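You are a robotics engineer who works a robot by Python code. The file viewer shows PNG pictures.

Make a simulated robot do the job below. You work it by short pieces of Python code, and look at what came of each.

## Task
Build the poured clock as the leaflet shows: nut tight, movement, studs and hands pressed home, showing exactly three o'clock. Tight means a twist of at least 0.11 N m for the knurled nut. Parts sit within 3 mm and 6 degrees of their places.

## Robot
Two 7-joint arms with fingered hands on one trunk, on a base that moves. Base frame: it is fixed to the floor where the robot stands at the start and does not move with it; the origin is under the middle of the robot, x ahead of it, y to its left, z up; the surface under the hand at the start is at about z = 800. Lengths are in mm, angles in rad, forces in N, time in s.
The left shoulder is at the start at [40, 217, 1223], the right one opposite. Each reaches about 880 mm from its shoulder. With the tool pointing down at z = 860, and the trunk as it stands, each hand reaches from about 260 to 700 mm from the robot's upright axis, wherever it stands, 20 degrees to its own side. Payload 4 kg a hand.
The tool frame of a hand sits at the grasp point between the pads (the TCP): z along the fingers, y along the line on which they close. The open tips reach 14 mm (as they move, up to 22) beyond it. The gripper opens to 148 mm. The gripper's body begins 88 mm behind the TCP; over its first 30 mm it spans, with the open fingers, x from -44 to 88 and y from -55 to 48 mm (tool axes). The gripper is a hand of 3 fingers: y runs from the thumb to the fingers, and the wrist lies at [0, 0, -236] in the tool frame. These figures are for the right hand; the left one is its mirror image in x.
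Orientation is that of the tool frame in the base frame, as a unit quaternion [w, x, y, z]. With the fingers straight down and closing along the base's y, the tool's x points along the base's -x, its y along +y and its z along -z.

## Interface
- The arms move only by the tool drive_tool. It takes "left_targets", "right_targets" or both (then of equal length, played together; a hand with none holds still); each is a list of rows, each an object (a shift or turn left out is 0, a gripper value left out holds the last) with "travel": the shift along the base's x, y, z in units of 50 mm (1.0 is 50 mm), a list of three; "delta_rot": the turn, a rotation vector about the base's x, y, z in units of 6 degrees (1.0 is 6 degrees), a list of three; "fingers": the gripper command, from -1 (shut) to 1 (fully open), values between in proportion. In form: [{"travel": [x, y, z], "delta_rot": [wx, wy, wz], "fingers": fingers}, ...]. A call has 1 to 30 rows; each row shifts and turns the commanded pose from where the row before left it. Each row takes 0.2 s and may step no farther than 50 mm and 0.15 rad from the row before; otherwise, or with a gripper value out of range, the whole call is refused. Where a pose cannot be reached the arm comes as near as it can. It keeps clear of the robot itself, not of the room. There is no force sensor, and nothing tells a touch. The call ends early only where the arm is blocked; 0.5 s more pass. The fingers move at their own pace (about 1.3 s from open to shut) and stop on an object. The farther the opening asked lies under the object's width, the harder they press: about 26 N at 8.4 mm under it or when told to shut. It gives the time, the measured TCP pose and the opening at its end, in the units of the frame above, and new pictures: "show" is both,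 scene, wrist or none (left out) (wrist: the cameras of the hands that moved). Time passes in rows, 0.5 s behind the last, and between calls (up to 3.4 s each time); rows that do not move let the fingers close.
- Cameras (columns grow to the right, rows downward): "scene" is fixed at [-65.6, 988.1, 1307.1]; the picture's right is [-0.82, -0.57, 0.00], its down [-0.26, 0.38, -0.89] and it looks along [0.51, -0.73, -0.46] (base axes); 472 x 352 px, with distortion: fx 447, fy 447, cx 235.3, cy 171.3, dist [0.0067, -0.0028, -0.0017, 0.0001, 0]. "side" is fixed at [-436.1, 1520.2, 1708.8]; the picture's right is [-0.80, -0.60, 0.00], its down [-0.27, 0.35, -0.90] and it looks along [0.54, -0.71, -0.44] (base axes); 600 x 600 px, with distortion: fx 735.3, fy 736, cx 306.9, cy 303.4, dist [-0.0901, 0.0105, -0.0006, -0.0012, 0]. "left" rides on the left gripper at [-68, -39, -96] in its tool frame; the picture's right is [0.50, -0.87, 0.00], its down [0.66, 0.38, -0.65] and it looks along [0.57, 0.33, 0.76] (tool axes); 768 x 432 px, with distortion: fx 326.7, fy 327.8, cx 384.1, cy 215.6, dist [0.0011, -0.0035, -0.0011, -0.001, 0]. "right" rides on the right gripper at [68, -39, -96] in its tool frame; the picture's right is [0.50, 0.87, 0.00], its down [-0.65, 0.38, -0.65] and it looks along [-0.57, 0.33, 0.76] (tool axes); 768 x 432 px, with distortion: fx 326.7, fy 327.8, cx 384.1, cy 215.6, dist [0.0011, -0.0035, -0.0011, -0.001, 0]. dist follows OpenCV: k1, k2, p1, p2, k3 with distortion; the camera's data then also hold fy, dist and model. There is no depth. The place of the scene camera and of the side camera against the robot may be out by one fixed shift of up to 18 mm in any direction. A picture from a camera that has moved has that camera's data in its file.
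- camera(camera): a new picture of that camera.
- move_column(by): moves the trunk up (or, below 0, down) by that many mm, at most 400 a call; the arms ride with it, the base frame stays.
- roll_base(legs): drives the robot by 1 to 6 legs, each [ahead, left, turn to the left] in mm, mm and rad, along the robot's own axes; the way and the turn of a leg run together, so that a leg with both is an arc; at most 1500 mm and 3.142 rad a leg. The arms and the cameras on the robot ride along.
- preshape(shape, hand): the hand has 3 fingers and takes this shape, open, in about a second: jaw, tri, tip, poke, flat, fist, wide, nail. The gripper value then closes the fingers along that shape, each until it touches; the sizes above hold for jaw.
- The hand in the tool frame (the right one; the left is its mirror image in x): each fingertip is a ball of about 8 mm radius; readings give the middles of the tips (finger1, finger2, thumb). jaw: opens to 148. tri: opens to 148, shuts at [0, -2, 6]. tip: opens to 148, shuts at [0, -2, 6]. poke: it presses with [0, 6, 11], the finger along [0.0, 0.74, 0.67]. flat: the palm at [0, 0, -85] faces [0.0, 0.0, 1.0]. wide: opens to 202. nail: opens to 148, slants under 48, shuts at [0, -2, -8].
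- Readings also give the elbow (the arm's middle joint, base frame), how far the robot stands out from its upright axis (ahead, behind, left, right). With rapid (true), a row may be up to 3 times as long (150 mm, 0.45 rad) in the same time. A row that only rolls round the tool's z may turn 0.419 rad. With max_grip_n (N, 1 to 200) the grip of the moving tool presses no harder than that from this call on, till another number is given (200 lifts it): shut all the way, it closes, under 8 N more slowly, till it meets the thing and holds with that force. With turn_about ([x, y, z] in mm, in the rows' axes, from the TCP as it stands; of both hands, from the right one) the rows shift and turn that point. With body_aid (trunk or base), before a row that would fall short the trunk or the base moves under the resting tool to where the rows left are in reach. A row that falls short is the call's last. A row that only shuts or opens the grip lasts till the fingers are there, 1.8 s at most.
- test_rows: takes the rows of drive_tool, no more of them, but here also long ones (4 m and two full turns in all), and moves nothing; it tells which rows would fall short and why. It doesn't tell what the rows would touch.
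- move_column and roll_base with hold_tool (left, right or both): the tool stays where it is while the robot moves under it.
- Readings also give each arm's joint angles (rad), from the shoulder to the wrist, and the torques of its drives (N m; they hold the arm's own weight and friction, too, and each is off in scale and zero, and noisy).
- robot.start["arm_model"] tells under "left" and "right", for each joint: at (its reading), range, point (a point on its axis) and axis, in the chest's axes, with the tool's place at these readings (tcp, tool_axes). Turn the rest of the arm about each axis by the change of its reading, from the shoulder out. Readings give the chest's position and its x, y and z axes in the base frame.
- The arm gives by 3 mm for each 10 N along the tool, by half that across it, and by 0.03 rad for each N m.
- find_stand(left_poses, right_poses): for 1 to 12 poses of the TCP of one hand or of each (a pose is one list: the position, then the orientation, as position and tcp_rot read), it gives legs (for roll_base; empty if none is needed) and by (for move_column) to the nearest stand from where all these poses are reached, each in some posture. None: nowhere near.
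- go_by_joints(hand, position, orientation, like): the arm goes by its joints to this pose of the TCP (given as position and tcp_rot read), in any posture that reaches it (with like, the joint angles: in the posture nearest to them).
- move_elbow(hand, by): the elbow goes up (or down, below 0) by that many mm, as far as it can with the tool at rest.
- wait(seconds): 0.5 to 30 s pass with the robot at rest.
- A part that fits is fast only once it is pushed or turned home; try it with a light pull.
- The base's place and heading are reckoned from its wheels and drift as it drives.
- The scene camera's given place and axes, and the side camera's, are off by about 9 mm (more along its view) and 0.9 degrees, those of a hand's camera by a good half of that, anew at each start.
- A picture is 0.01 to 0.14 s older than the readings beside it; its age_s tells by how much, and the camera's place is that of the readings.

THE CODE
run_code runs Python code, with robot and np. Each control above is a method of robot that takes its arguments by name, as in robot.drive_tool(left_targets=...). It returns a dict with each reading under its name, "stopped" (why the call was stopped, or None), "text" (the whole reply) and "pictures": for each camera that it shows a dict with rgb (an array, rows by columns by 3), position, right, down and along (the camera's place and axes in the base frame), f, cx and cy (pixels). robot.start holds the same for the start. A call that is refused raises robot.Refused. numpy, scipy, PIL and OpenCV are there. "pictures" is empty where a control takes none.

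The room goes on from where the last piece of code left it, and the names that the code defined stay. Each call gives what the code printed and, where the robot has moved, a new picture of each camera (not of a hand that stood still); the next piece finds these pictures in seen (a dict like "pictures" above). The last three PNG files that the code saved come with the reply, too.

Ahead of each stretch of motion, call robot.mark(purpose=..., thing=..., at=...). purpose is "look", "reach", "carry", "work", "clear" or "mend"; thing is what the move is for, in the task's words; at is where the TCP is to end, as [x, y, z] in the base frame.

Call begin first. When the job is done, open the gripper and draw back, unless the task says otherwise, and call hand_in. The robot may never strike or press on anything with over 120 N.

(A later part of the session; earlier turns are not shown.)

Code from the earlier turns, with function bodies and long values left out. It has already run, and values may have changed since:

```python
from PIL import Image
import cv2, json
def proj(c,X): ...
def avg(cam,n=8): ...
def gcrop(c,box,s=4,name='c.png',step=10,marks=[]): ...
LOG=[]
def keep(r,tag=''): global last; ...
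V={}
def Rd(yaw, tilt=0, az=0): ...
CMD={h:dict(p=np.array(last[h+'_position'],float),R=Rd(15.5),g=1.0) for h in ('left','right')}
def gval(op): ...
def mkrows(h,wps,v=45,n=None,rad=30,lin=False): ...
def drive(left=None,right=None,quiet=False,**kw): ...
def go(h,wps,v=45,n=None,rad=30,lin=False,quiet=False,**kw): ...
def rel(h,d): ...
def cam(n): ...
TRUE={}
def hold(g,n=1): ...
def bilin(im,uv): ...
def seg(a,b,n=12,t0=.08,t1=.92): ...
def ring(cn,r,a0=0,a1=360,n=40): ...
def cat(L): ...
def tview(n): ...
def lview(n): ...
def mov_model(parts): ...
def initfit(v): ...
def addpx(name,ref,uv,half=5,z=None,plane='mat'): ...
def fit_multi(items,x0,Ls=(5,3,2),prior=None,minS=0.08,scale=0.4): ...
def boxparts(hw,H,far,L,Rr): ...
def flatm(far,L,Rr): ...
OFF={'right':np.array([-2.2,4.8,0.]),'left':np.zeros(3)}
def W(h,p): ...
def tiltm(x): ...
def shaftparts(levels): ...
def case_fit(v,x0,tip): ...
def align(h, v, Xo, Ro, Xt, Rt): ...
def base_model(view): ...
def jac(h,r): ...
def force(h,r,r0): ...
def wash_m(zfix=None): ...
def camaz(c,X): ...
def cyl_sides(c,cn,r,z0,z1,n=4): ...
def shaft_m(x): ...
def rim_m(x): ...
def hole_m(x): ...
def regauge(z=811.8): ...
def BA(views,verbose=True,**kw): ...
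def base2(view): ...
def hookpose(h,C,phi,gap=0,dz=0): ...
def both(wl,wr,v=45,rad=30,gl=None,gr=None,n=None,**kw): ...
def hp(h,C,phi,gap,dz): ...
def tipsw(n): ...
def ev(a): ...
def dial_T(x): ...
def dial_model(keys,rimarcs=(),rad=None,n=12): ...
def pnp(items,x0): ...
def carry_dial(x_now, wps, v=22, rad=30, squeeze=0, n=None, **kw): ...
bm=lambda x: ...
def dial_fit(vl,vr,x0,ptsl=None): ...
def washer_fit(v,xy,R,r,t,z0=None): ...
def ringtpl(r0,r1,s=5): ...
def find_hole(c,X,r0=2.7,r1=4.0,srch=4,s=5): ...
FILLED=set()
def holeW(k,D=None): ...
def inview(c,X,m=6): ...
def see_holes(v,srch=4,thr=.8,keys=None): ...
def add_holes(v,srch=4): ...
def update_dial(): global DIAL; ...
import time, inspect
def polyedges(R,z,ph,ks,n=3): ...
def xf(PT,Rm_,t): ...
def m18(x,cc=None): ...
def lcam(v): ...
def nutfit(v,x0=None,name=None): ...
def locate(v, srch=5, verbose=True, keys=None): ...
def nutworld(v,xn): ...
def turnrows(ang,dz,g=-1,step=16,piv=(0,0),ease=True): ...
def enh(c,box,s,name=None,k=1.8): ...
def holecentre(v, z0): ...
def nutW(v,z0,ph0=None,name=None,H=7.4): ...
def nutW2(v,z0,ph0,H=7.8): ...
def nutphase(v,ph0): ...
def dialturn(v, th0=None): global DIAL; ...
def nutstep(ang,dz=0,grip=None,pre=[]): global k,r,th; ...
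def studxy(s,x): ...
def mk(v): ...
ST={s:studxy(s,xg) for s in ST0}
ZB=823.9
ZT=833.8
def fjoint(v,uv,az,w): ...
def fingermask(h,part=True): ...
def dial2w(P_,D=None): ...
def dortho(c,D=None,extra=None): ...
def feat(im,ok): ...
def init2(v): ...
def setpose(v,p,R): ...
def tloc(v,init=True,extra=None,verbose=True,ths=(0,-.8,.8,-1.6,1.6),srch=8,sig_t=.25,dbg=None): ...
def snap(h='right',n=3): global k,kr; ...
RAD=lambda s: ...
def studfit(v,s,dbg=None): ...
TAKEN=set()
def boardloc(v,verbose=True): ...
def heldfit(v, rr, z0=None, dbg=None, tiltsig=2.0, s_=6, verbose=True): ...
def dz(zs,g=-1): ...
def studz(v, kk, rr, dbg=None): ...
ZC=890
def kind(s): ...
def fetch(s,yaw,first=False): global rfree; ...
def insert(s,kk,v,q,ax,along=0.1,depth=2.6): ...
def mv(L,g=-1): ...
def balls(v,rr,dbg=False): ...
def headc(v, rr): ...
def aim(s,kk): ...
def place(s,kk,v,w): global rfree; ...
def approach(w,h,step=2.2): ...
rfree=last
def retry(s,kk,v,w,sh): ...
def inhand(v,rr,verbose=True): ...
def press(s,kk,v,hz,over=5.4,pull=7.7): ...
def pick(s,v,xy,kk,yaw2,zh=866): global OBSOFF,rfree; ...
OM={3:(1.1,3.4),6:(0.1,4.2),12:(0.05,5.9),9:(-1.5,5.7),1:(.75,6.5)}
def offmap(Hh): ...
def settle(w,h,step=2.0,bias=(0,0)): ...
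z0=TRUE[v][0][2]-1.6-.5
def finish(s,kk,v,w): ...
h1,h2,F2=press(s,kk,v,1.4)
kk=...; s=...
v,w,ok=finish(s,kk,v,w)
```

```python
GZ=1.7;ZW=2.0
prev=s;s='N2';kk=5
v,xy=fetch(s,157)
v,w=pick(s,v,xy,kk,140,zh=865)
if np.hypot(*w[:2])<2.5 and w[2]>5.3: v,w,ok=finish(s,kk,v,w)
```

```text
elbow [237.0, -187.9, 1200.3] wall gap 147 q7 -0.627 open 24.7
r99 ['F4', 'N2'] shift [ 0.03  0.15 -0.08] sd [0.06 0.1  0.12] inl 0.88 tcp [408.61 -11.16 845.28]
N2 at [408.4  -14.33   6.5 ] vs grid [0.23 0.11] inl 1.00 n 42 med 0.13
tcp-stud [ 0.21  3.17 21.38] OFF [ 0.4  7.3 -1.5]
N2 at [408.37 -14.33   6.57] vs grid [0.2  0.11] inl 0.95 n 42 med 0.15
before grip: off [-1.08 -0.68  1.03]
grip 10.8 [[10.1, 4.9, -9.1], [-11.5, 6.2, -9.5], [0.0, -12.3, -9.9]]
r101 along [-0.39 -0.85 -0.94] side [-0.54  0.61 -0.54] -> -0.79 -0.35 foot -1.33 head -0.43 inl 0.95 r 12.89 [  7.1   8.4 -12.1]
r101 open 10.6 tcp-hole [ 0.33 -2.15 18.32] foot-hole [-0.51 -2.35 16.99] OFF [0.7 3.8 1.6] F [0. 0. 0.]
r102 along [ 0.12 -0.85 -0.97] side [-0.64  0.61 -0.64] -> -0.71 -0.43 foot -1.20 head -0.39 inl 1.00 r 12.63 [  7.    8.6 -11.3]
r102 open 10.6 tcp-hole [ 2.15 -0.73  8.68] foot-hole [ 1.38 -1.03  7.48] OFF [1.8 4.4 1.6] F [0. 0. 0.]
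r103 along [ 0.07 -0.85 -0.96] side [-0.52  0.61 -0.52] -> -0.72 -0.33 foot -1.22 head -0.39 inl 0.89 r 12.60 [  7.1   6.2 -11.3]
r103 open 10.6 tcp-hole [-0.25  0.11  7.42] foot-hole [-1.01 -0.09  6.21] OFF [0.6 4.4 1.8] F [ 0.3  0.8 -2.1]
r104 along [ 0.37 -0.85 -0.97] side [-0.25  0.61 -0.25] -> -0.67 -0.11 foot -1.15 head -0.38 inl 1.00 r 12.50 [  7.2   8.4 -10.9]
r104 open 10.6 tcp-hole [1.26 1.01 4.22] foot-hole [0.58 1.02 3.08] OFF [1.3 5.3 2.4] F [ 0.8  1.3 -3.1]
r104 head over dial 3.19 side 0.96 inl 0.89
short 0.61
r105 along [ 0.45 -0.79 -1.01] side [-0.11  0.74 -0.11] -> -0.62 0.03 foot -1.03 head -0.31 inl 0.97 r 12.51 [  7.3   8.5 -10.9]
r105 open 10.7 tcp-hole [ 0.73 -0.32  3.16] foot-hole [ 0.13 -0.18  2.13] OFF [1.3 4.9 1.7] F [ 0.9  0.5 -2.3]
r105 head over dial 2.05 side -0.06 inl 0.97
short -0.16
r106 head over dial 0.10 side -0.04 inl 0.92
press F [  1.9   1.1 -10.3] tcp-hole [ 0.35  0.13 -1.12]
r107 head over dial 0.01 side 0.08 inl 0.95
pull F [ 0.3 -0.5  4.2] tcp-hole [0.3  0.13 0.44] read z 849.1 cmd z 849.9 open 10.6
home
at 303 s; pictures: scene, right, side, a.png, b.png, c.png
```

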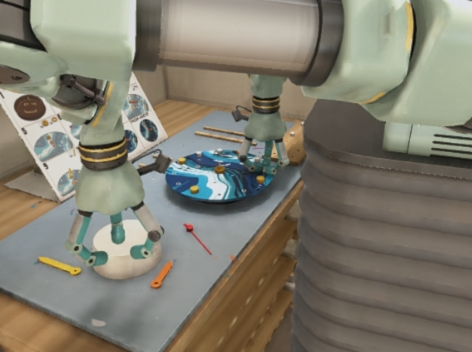

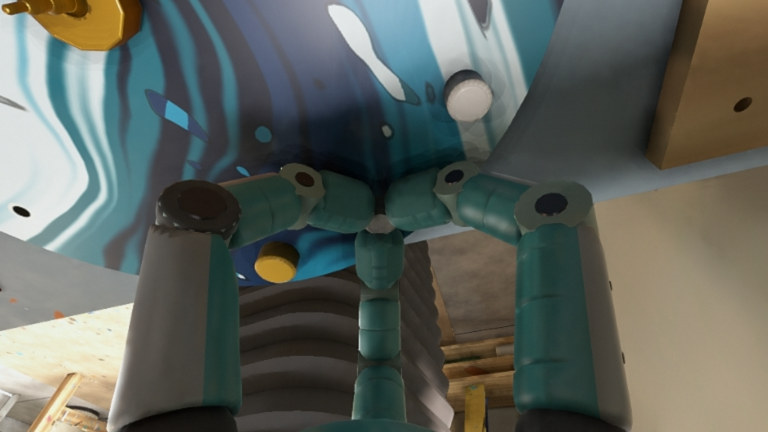

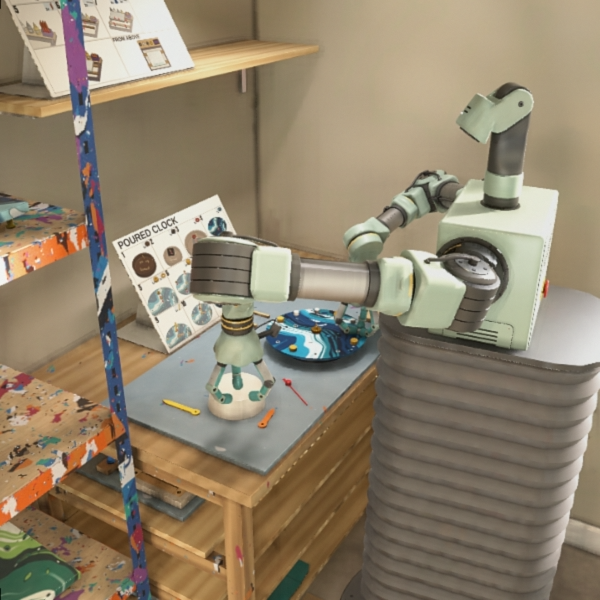

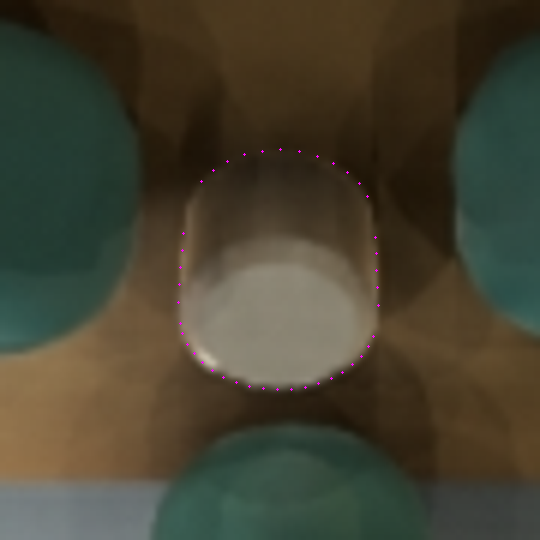

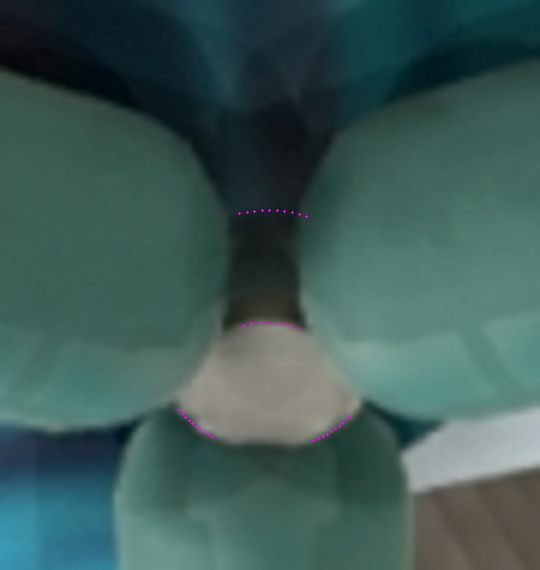

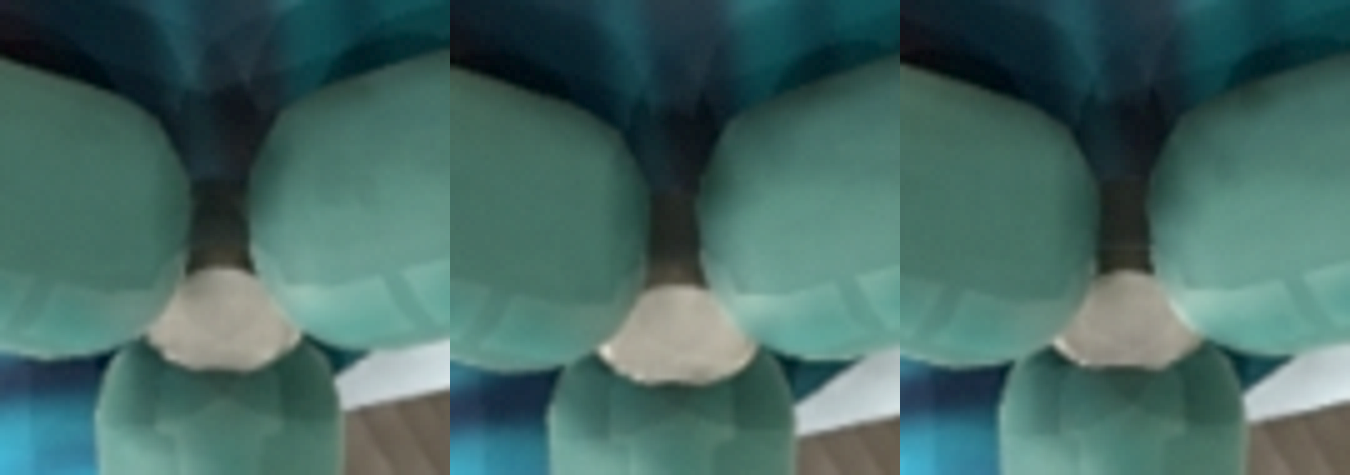

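```python
GZ=2.0
prev=s;s='N4';kk=7
v,xy=fetch(s,157)
v,w=pick(s,v,xy,kk,172,zh=865)
if np.hypot(*w[:2])<2.5 and w[2]>5.3: v,w,ok=finish(s,kk,v,w)
```

```text
elbow [199.0, -202.8, 1216.5] wall gap 137 q7 -0.949 open 25.2
r108 ['F4', 'F6', 'N4', 'N6'] shift [ 0.47  0.26 -0.58] sd [0.04 0.04 0.08] inl 0.94 tcp [ 418.48 -100.3   848.6 ]
N4 at [ 419.8  -103.37    6.52] vs grid [0.12 0.07] inl 0.88 n 42 med 0.15
tcp-stud [-1.32  3.07 24.7 ] OFF [-1.2  7.1  1.8]
N4 at [ 419.7  -103.4     6.52] vs grid [0.03 0.05] inl 0.95 n 42 med 0.25
before grip: off [-0.15 -0.58 -1.25]
grip 10.0 [[11.3, 5.9, -8.9], [-10.6, 6.5, -9.4], [0.4, -12.6, -9.8]]
r110 along [0.31 1.29 0.01] side [-0.65  0.   -0.65] -> 0.42 -0.54 foot -1.54 head -2.02 inl 0.92 r 12.58 [  7.5   8.5 -11.1]
r110 open 10.0 tcp-hole [-2.3  -0.48 18.32] foot-hole [-1.71 -0.83 16.78] OFF [-2.1  5.1  1.6] F [0. 0. 0.]
r111 along [0.66 0.01 0.1 ] side [-0.51 -0.03 -0.51] -> 0.18 -0.43 foot -1.97 head -2.17 inl 0.92 r 12.66 [  8.    8.7 -10.8]
r111 open 10.0 tcp-hole [-1.88 -0.25  8.51] foot-hole [-1.56 -0.58  6.54] OFF [-1.8  4.9  1.2] F [0. 0. 0.]
r112 along [ 0.44 -0.09  0.  ] side [-0.36  0.13 -0.36] -> 0.06 -0.28 foot -1.93 head -2.00 inl 0.97 r 12.62 [  7.9   8.2 -11. ]
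r112 open 10.0 tcp-hole [-0.25  0.32  7.9 ] foot-hole [-0.1   0.08  5.97] OFF [-1.5  4.9  1.2] F [-0.3  0.5  0.1]
r113 along [ 0.42 -0.54  0.1 ] side [-0.28  0.87 -0.28] -> 0.05 -0.09 foot -2.11 head -2.17 inl 0.95 r 12.48 [  7.8   7.9 -10.9]
r113 open 10.1 tcp-hole [-0.45  0.17  4.42] foot-hole [-0.38  0.11  2.31] OFF [-1.7  4.9  1.2] F [-0.4 -0.4  2.4]
r113 head over dial 2.68 side -0.16 inl 0.95
short 0.09
r114 head over dial 0.16 side 0.29 inl 1.00
press F [-1.3  2.2 -8.9] tcp-hole [-0.19  0.29  0.53]
r115 head over dial 0.26 side 0.18 inl 0.89
pull F [-0.7 -0.9  6. ] tcp-hole [-0.15  0.19  2.35] read z 850.0 cmd z 851.2 open 9.8
home
at 320 s; pictures: scene, right, side, a.png, b.png, c.png
```

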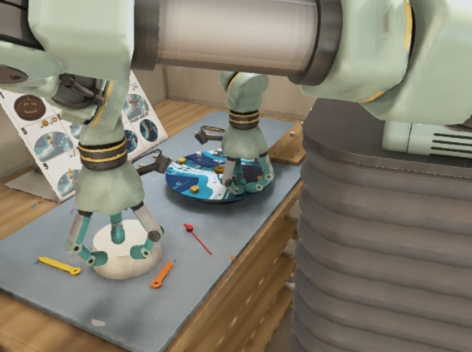

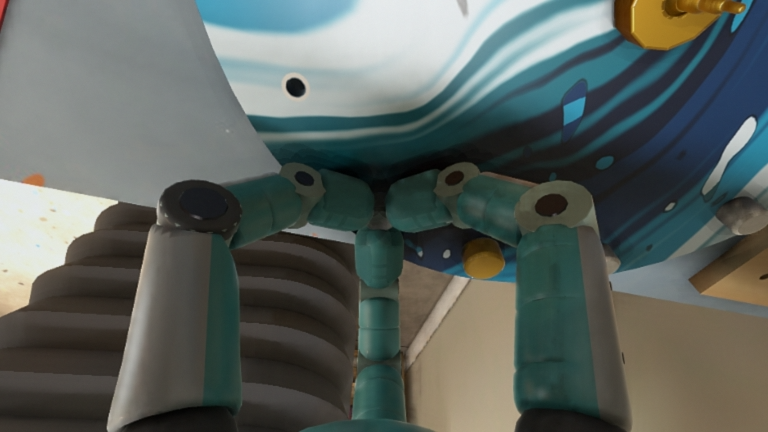

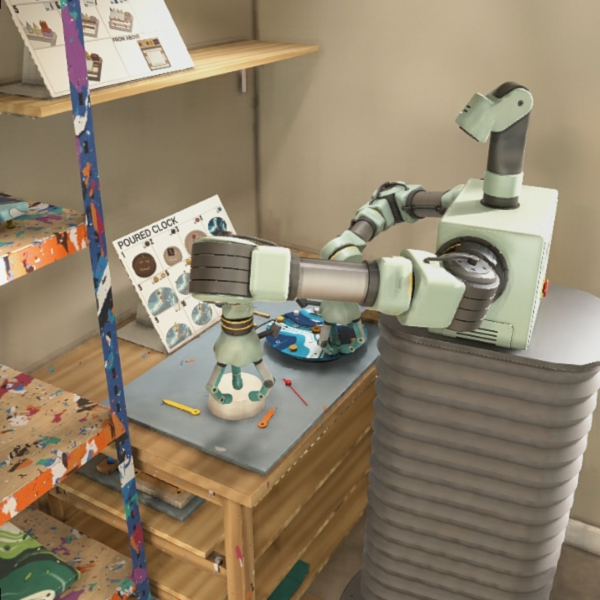

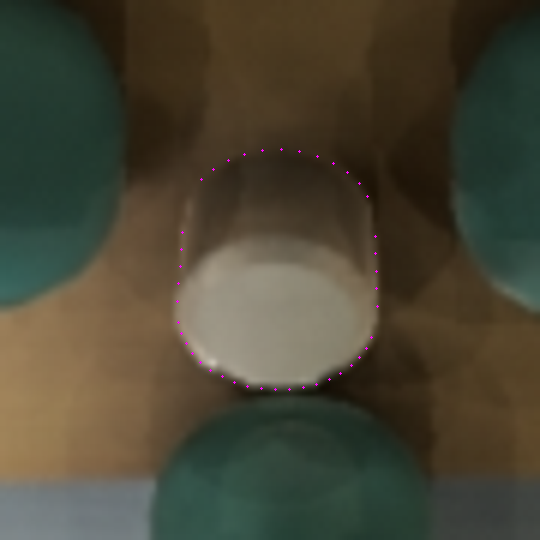

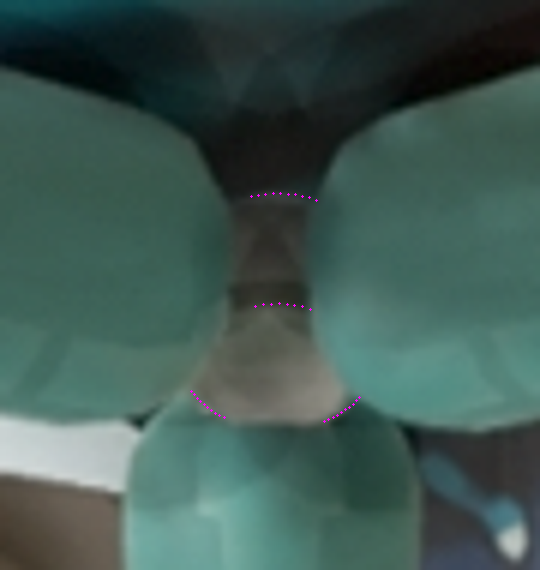

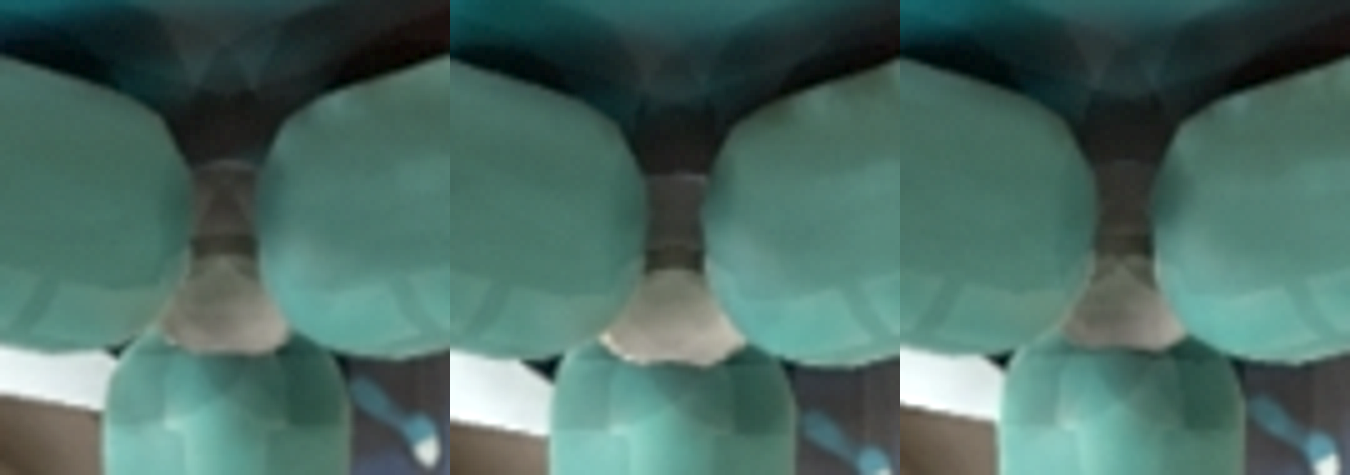

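```python
robot.mark(purpose='work',thing='white stud',at=[*map(float,holeW(7)[:2]),852.0])
r=drive(right=dz([1.5]),quiet=True);F2=force('right',r,rfree)
v2=snap();tloc(v2,sig_t=1.);h2=studz(v2,kk,6.5);print(F2,(TRUE[v2][0]-holeW(kk)).round(2),r['right_position'])
src=inspect.getsource(finish).replace('pull=7.7','pull=8.6');exec(src)
if h2<.5:
    prev=s;s='N6';kk=8
    v,xy=fetch(s,157)
    v,w=pick(s,v,xy,kk,156,zh=865)
    if np.hypot(*w[:2])<2.5 and w[2]>5.3: v,w,ok=finish(s,kk,v,w)
```

```text
r116 blocks 66 ncc 0.99 rms 0.29 tcp [384.74 284.35 850.79] corr [-1.34 -0.45 -2.35 -0.44 -0.51  0.58] sd [0.07 0.11 0.23] yaw 172.24 tilt [ 0.58 -0.43]
r116 head over dial 0.19 side 0.09 inl 0.91
[-0.6  0.6  5. ] [-0.06  0.28  2.56] [386.8, 284.1, 852.7]
elbow [187.8, -204.0, 1219.6] wall gap 137 q7 -1.3 open 25.5
r117 ['F4', 'F6', 'N6'] shift [ 0.4   0.6  -0.55] sd [0.05 0.04 0.09] inl 0.85 tcp [ 431.82 -190.59  847.05]
N6 at [ 431.16 -192.35    6.52] vs grid [-0.02  0.1 ] inl 0.95 n 42 med 0.15
tcp-stud [ 0.66  1.76 23.15] OFF [0.6 5.9 0.3]
N6 at [ 431.12 -192.38    6.54] vs grid [-0.06  0.07] inl 0.95 n 42 med 0.11
before grip: off [-1.24 -0.06 -0.12]
grip 11.2 [[10.9, 6.5, -9.2], [-11.0, 5.9, -9.1], [0.0, -13.1, -9.0]]
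r119 along [-1.22 -0.06  1.56] side [-0.91  0.82 -0.91] -> 0.02 -0.62 foot -4.58 head -4.60 inl 0.84 r 11.43 [  6.8   6.8 -11.4]
r119 open 0.0 tcp-hole [-1.72  0.69 18.32] foot-hole [-1.65  0.06 13.75] OFF [-2.5  6.2  1.6] F [0. 0. 0.]
r120 along [-1.03 -0.06  0.82] side [-0.4   0.82 -0.4 ] -> -0.07 -0.20 foot -3.45 head -3.36 inl 0.76 r 11.55 [  6.8   6.6 -11.4]
r120 open 0.0 tcp-hole [-1.52  0.72 11.24] foot-hole [-1.58  0.5   7.8 ] OFF [-2.8  5.8  0.9] F [0. 0. 0.]
r121 along [-1.85 -0.06 -0.18] side [0.02 0.82 0.02] -> -0.44 0.15 foot -2.21 head -1.71 inl 0.82 r 11.22 [  6.9   6.5 -11.9]
r121 open 0.0 tcp-hole [-0.04 -0.16  9.48] foot-hole [-0.49 -0.06  7.27] OFF [-2.6  5.3  1. ] F [-0.1 -0.1 -0. ]
r122 along [-1.22 -0.06  1.23] side [0.33 0.82 0.33] -> -0.04 0.41 foot -4.10 head -4.05 inl 0.74 r 10.90 [  6.9   6.5 -10.9]
r122 open 0.0 tcp-hole [0.46 0.09 5.09] foot-hole [0.38 0.49 0.99] OFF [-2.5  5.6  1.4] F [-0.1 -0.  -0. ]
r122 head over dial 0.17 side -1.11 inl 0.68
short 0.49
r123 head over dial 0.02 side 1.84 inl 0.62
press F [-0.1  0.9 -0.7] tcp-hole [-0.65 -1.61 -0.79]
r124 head over dial 2.84 side -0.53 inl 0.76
pull F [-0.4 -0.6  2. ] tcp-hole [-0.97 -1.85  6.7 ] read z 855.4 cmd z 854.5 open 0.0
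CHECK
at 338 s; pictures: scene, right, side, a.png, b.png, c.png
```

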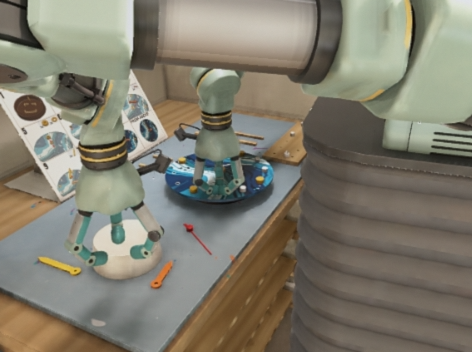

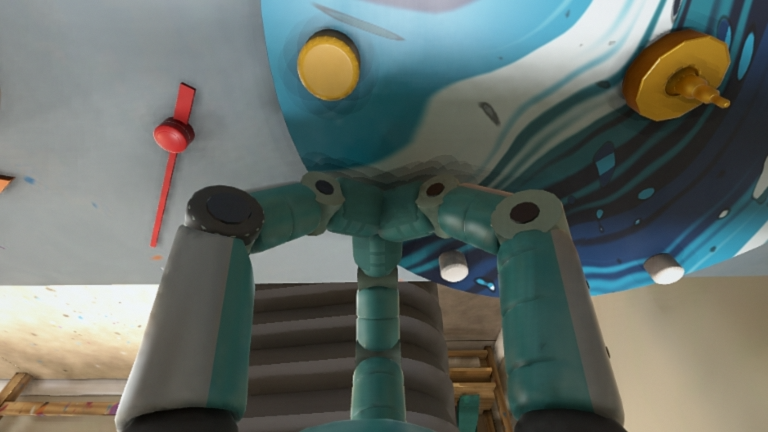

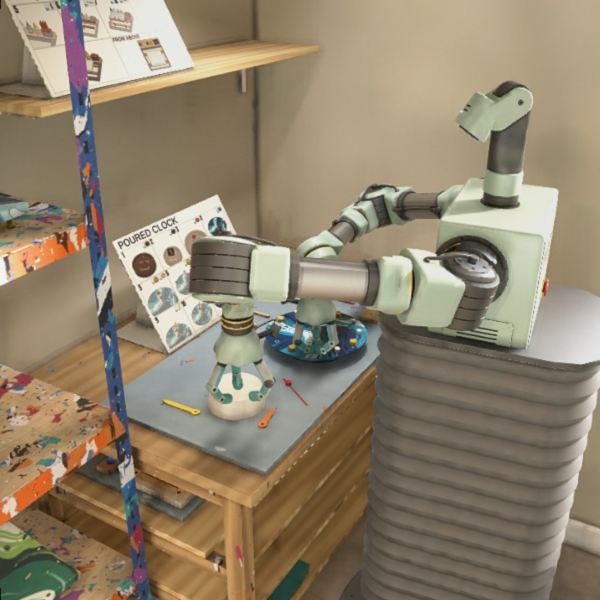

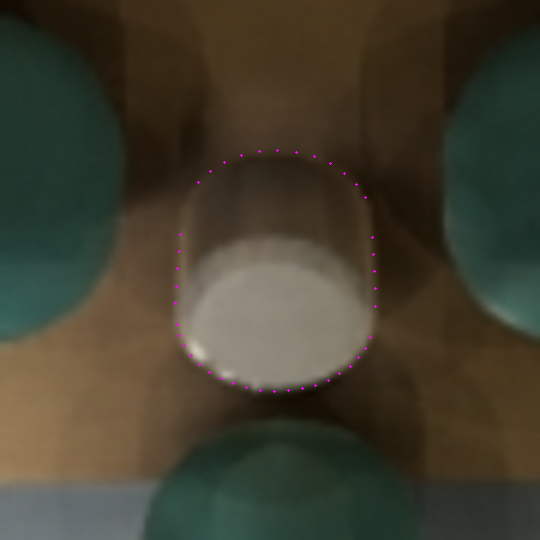

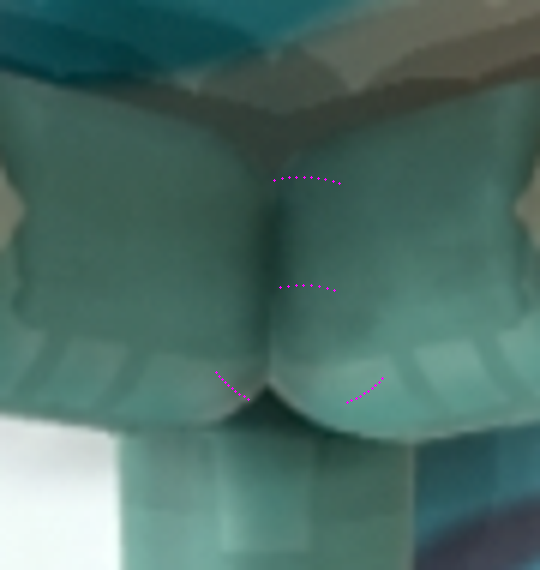

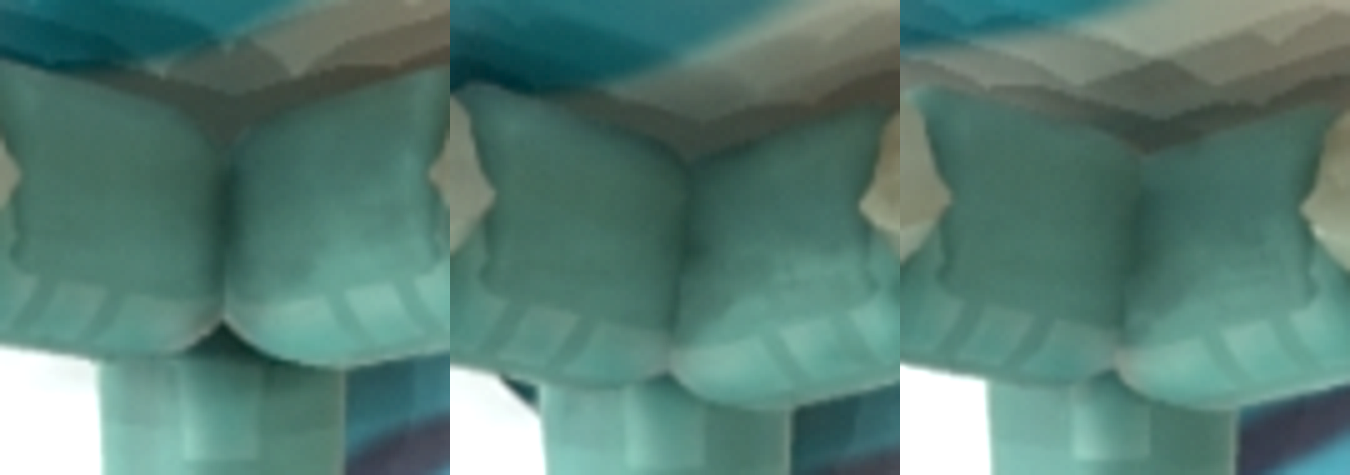

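```python
sc=avg('scene',10);sd=avg('side',10)
gcrop(sc,(150,100,330,230),7,'a.png',0);gcrop(sd,(250,270,400,370),8,'b.png',0)
Image.fromarray(V['r119']['rgb']).resize((1536,864),Image.BICUBIC).save('c.png')
for tag,r_ in LOG[-12:]: print(r_['t'],r_['right_position'],r_['right_opening'],r_['right_fingertips'])
```

```text
319.7 [385.4, 283.3, 850.0] 9.8 [[10.6, 5.0, -9.3], [-11.3, 5.3, -9.1], [0.4, -12.6, -9.8]]
320.3 [386.8, 284.1, 852.7] 9.7 [[10.6, 5.0, -9.3], [-11.1, 6.7, -9.1], [0.4, -12.6, -9.8]]
321.7 [385.6, 284.1, 853.5] 24.7 [[18.1, 9.5, -8.2], [-18.0, 10.0, -8.2], [0.2, -20.5, -8.2]]
325.0 [432.2, -191.9, 847.5] 25.5 [[18.1, 9.5, -8.2], [-18.2, 10.9, -8.3], [0.2, -20.5, -8.2]]
326.2 [430.2, -195.6, 826.4] 25.5 [[18.1, 9.5, -8.2], [-18.1, 9.0, -8.5], [0.2, -20.5, -8.2]]
327.7 [429.7, -194.4, 825.0] 11.2 [[10.9, 6.5, -9.2], [-11.0, 5.9, -9.1], [0.0, -13.1, -9.0]]
332.1 [417.5, 326.8, 865.7] 0.0 [[6.1, 3.6, -7.7], [-7.3, 3.1, -6.9], [0.1, -8.5, -7.0]]
333.3 [418.7, 326.4, 859.4] 0.0 [[6.1, 3.6, -7.7], [-7.3, 3.1, -6.9], [0.1, -8.5, -7.0]]
334.2 [419.9, 326.2, 858.0] 0.0 [[6.1, 3.6, -7.7], [-7.3, 3.1, -6.9], [0.1, -8.5, -7.0]]
335.3 [420.8, 326.8, 852.6] 0.0 [[6.1, 3.6, -7.7], [-7.3, 3.1, -6.9], [0.1, -8.5, -7.0]]
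336.8 [419.6, 325.5, 847.5] 0.0 [[2.4, 2.9, -8.8], [-5.0, 2.5, -9.0], [-1.0, -5.8, -9.3]]
338.4 [420.7, 326.4, 855.4] 0.0 [[2.4, 2.9, -8.8], [-4.8, 0.6, -9.0], [0.4, -5.1, -7.7]]
at 338 s; pictures: a.png, b.png, c.png
```

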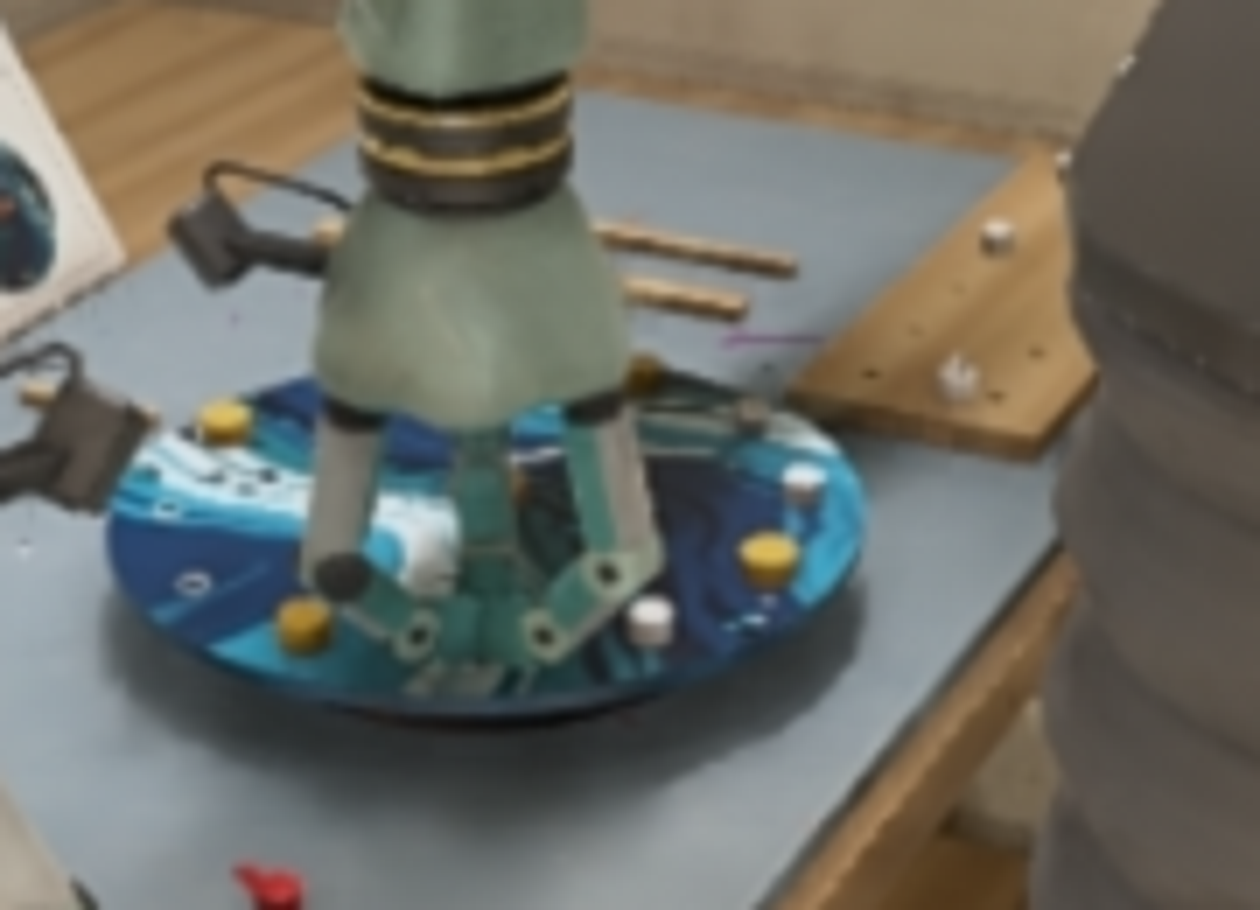

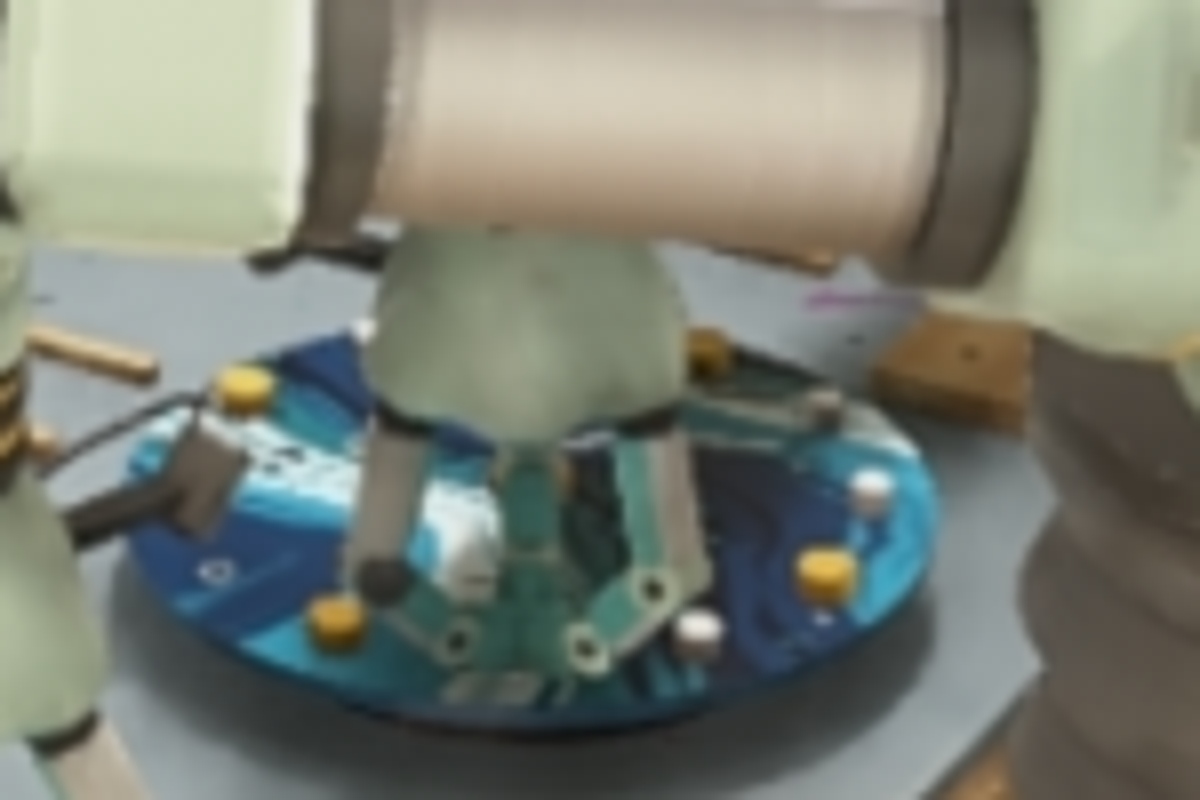

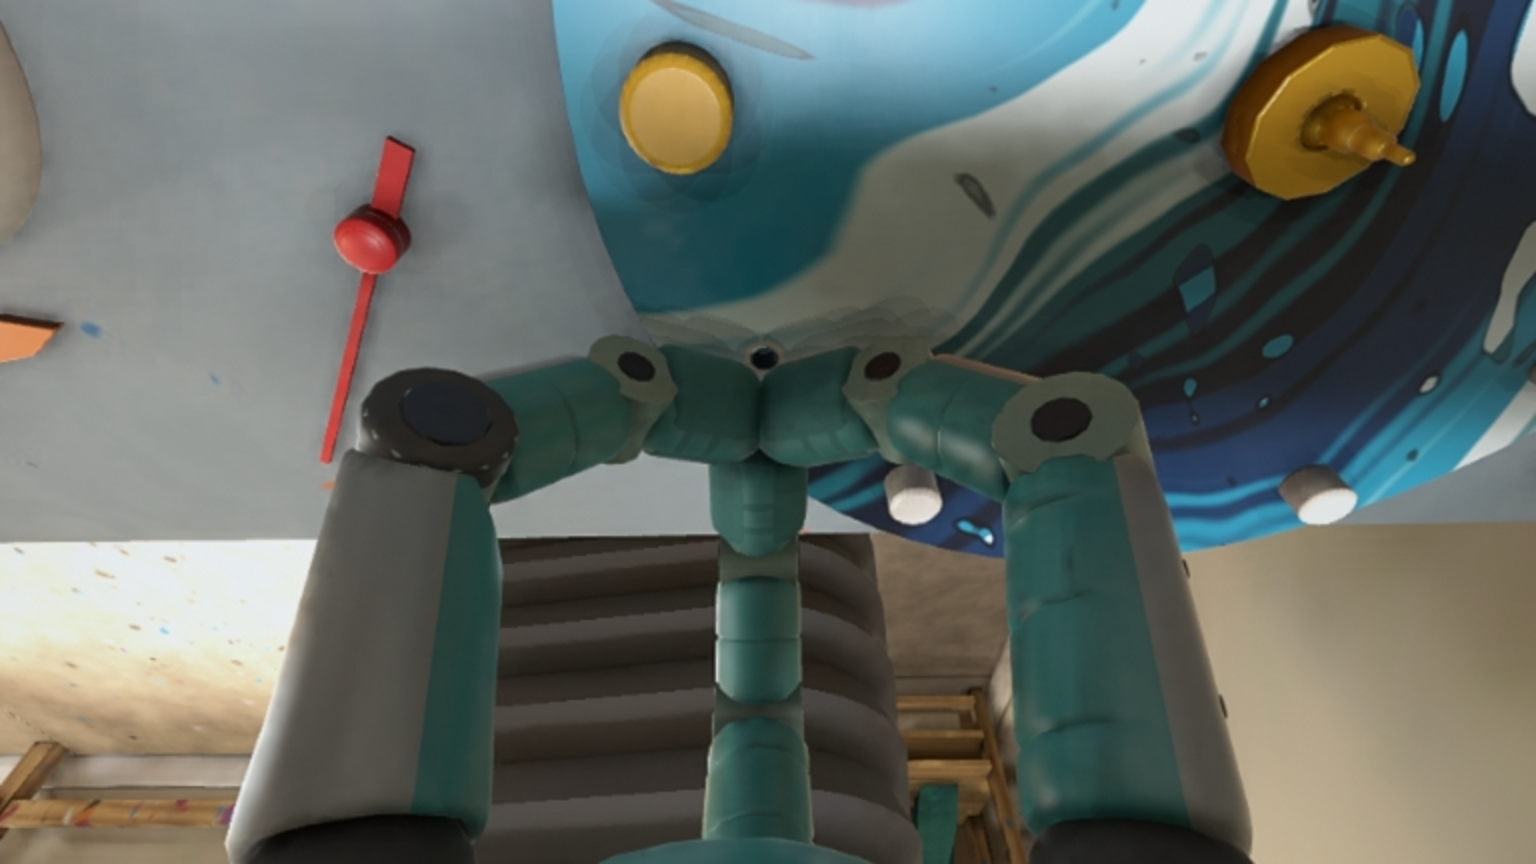

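```python
GZ=1.2;ZW=1.5
s='F4';kk=10;gs=gval(25.5)
robot.mark(purpose='reach',thing='white stud',at=[*map(float,ST[s]),ZB+GZ])
p0=CMD['right']['p'];OFF['right']=np.array([-.2,6.2,0.])
wps=[([p0[0],p0[1],ZC+2],None,gs),(W('right',[*ST[s],ZC-10]),Rd(97),gs),(W('right',[*ST[s],846]),Rd(97),gs)]
rows,_=mkrows('right',wps,46,None,22)
for q_ in rows: q_['fingers']=gs
r=drive(right=rows)
v=snap(n=6);boardloc(v);xy,im=studfit(v,s,'a.png');print('tcp-stud',(TRUE[v][0]-[*xy,ZB]).round(2))
u=proj(cam(v),np.array([418,32,830.]))[0].astype(int);print(u)
gcrop(V[v],(u[0]-40,u[1]-35,u[0]+40,u[1]+35),10,'b.png',0)
```

```text
right t 342.3 stop None pos [469.2 -98.1 845.8] err [-0.2  5.1 -0.2] roterr deg [ 0.25 -0.07  0.06] yaw 97.1 open 24.4 
   tips [[18.2, 10.0, -7.8], [-17.8, 11.0, -8.1], [0.4, -19.6, -7.8]] q [1.068, 1.497, -1.506, 1.717, -2.061, 1.356, 0.007] elbow [236.8, -189.2, 1199.0] 
   tau [7.48, 8.26, 6.73, 0.04, 0.01, 0.03, 0.26] chest [-5.6, 337.9, 1226.3]
boardloc: few ['F4']
F4 at [469.05 -98.41   6.52] vs grid [-0.12 -1.36] inl 0.95 n 42 med 0.16
tcp-stud [ 0.78  1.72 21.69]
[330 338]
at 342 s; pictures: scene, right, side, a.png, b.png
```

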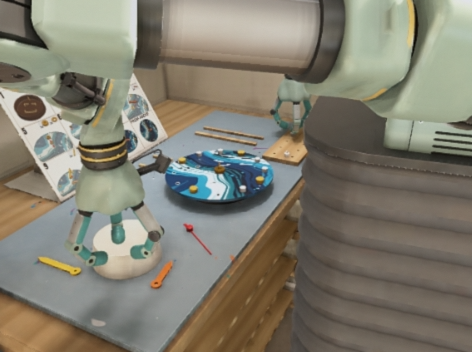

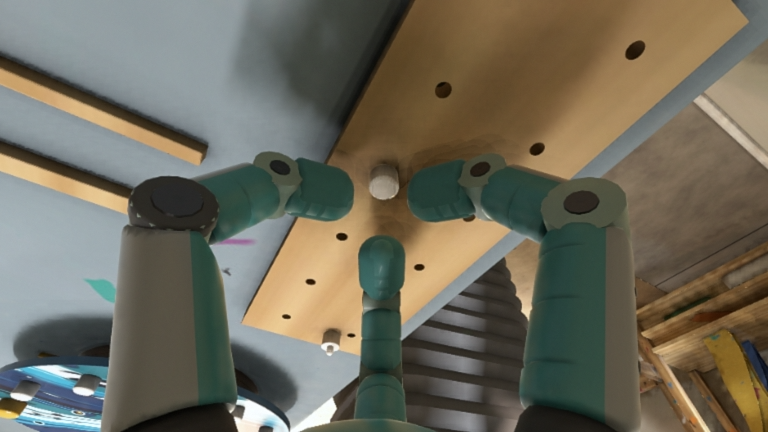

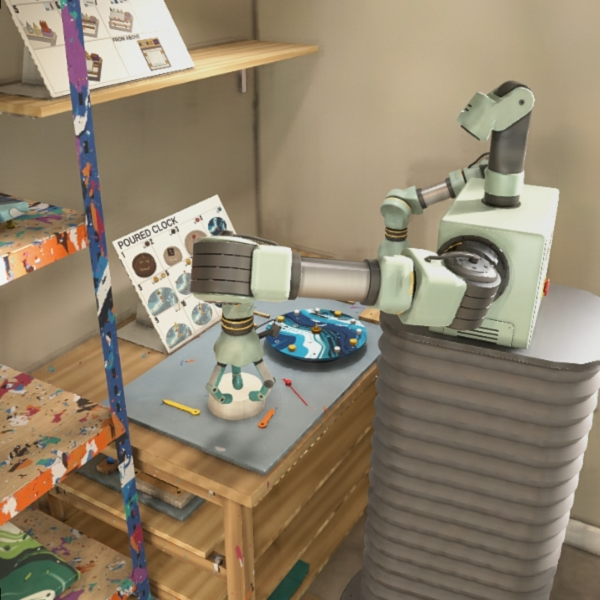

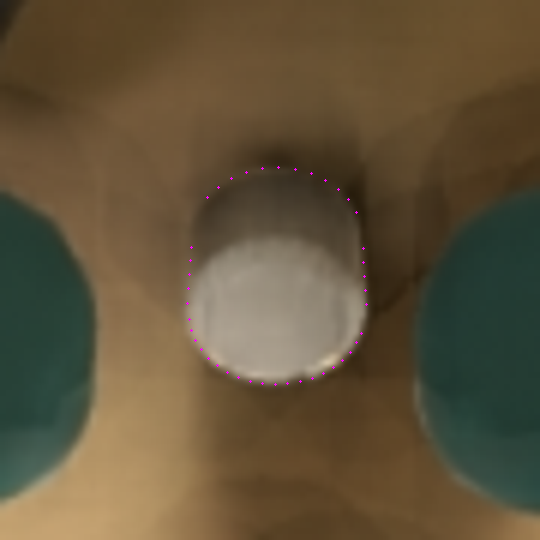

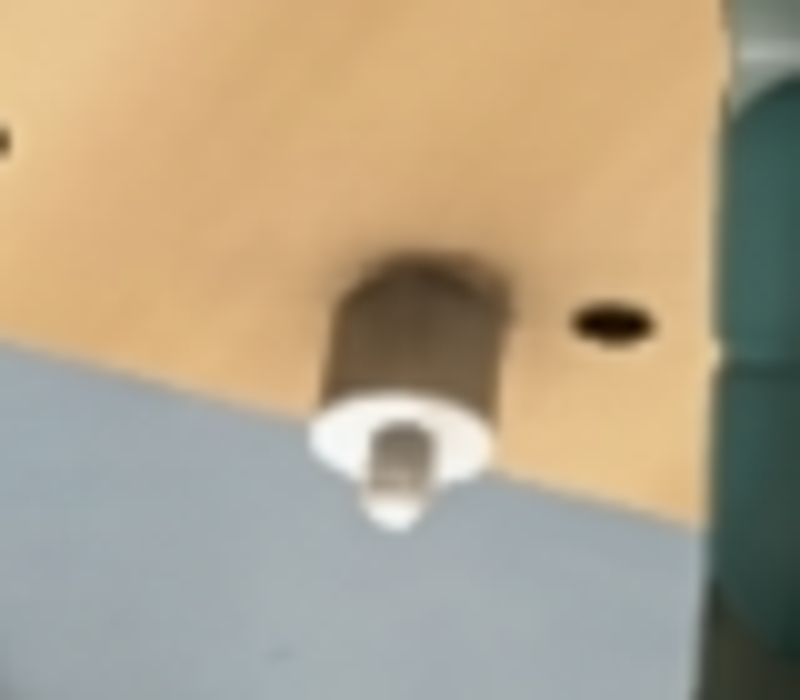

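```python
def boardloc(v,verbose=True):
    c=cam(v);h=V[v]['hand'];fm=cv2.erode(fingermask(h,False),np.ones((13,13)));PT=[];names=[]
    for s_,p in ST.items():
        if not inview(c,np.array([*p,ZB]),15): continue
        az=camaz(c,np.array([*p,ZT]));rr=RAD(s_)
        if s_ in TAKEN: a,b=ring((*p,ZB),3.0,0,360,16)
        else: a,b=cat([ring((*p,ZT-.5),rr-.15,az+95,az+265,14),ring((*p,ZB),rr,az-65,az+65,8),cyl_sides(c,p,rr,ZB,ZT-1,3)])
        uv=proj(c,a).round().astype(int)
        ok=(uv[:,0]>=0)&(uv[:,0]<768)&(uv[:,1]>=0)&(uv[:,1]<432);ok[ok]=fm[uv[ok,1],uv[ok,0]]==0
        if ok.sum()>8: PT.append((a[ok],b[ok]));names.append(s_)
    if len(names)<2: print('boardloc: few',names);return
    a,b=cat(PT);best=None
    for d in ((0,0),(1.5,0),(-1.5,0),(0,1.5),(0,-1.5)):
        x,i=fit_multi([(c,lambda x:(a+x,b))],[*d,0],Ls=(3,2,1.5),prior=[3,3,.7],minS=.04)
        if best is None or i['inl']*i['n']>best[1]['inl']*best[1]['n']: best=(x,i)
    x,i=best;p,R=TRUE[v];setpose(v,p-x,R)
    if verbose: print(v,names,'shift',(-x).round(2),'sd',i['sd'].round(2),'inl %.2f'%i['inl'],'tcp',TRUE[v][0].round(2))
def grip(s,v,xy):
    p=rel('right',np.array([*xy,ZB+GZ])-TRUE[v][0])
    r=go('right',[(p+[0,0,10],None,None),(p,None,None)],v=8,rad=6,quiet=True)
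    v=snap(n=2);boardloc(v);xy,im=studfit(v,s,'a.png');e=np.array([*xy,ZB+GZ])-TRUE[v][0];print('before grip: off',(-e).round(2))
    if np.abs(e).max()>3: raise RuntimeError('off')
    pre=mv([e*.5,e*.35,(0,0,0)],CMD['right']['g']) if np.abs(e).max()>.9 else []
    r=drive(right=pre+hold(-1,1),max_grip_n=5,quiet=True);vg=snap(n=2)
    print('grip',r['right_opening'],r['right_fingertips']);TAKEN.add(s)
    robot.mark(purpose='carry',thing=kind(s),at=[*map(float,holeW(kk)[:2]),850.0])
    r=drive(right=dz([2,4,6]),quiet=True);v=snap();print('lifted',r['right_opening']);inhand(vg,6.5);q=inhand(v,6.5)
    Image.fromarray(np.hstack([enh(V[a],(335,160,425,255),5,k=1.8) for a in (vg,v)])).save('c.png')
    return q,r['right_opening']
def carry(s,kk,yaw2,zh=865):
    global rfree,OBSOFF
    Hh=holeW(kk);p0=CMD['right']['p'];o=Hh[:2]-offmap(Hh)
    r=go('right',[([p0[0],p0[1],ZC-4],None,-1),([*o,ZC-4],Rd(yaw2),-1),([*o,zh],Rd(yaw2),-1)],v=46,rad=20,quiet=True);rfree=r
    if r['right_opening']<5: raise RuntimeError('stud lost')
    v,w=aim(s,kk);o1=(TRUE[v][0]-CMD['right']['p'])[:2]
    rfree=settle(w,7.3,step=2.4,bias=.4*(offmap(Hh)-o1))
    v,w=aim(s,kk);OBSOFF=[(TRUE[v][0]-CMD['right']['p'])[:2]]
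    if last['right_opening']<5: raise RuntimeError('stud lost')
    return v,w
init2(v);boardloc(v);xy,im=studfit(v,s)
q,op=grip(s,v,xy)
```

```text
r125 ['F1', 'F2', 'F3', 'F4', 'F5', 'N1', 'N3', 'N6'] shift [0.15 1.29 0.06] sd [0.05 0.04 0.08] inl 0.84 tcp [469.98 -95.39 845.64]
F4 at [469.15 -97.07   6.5 ] vs grid [-0.02 -0.02] inl 0.90 n 42 med 0.17
r126 ['F1', 'F2', 'F3', 'F4', 'F5', 'N1', 'N3', 'N4', 'N6'] shift [ 0.8   0.87 -0.72] sd [0.05 0.04 0.07] inl 0.89 tcp [467.83 -97.78 826.18]
F4 at [469.16 -97.09   6.53] vs grid [-0.01 -0.05] inl 0.90 n 42 med 0.15
before grip: off [-1.33 -0.69  1.08]
grip 9.6 [[10.8, 5.1, -8.3], [-11.5, 6.4, -7.7], [0.1, -13.4, -7.9]]
lifted 9.5
r127 along [ 1.21 -0.35 -0.14] side [-0.53  0.86 -0.53] -> 0.05 -0.29 foot -1.21 head -1.27 inl 1.00 r 12.87 [  8.3   8.7 -10.5]
r128 along [ 0.1  -0.4  -0.34] side [-0.42 -0.31 -0.42] -> -0.28 -0.40 foot -1.25 head -0.93 inl 1.00 r 12.96 [  7.9   8.4 -11.7]
at 346 s; pictures: scene, right, side, a.png, b.png, c.png
```

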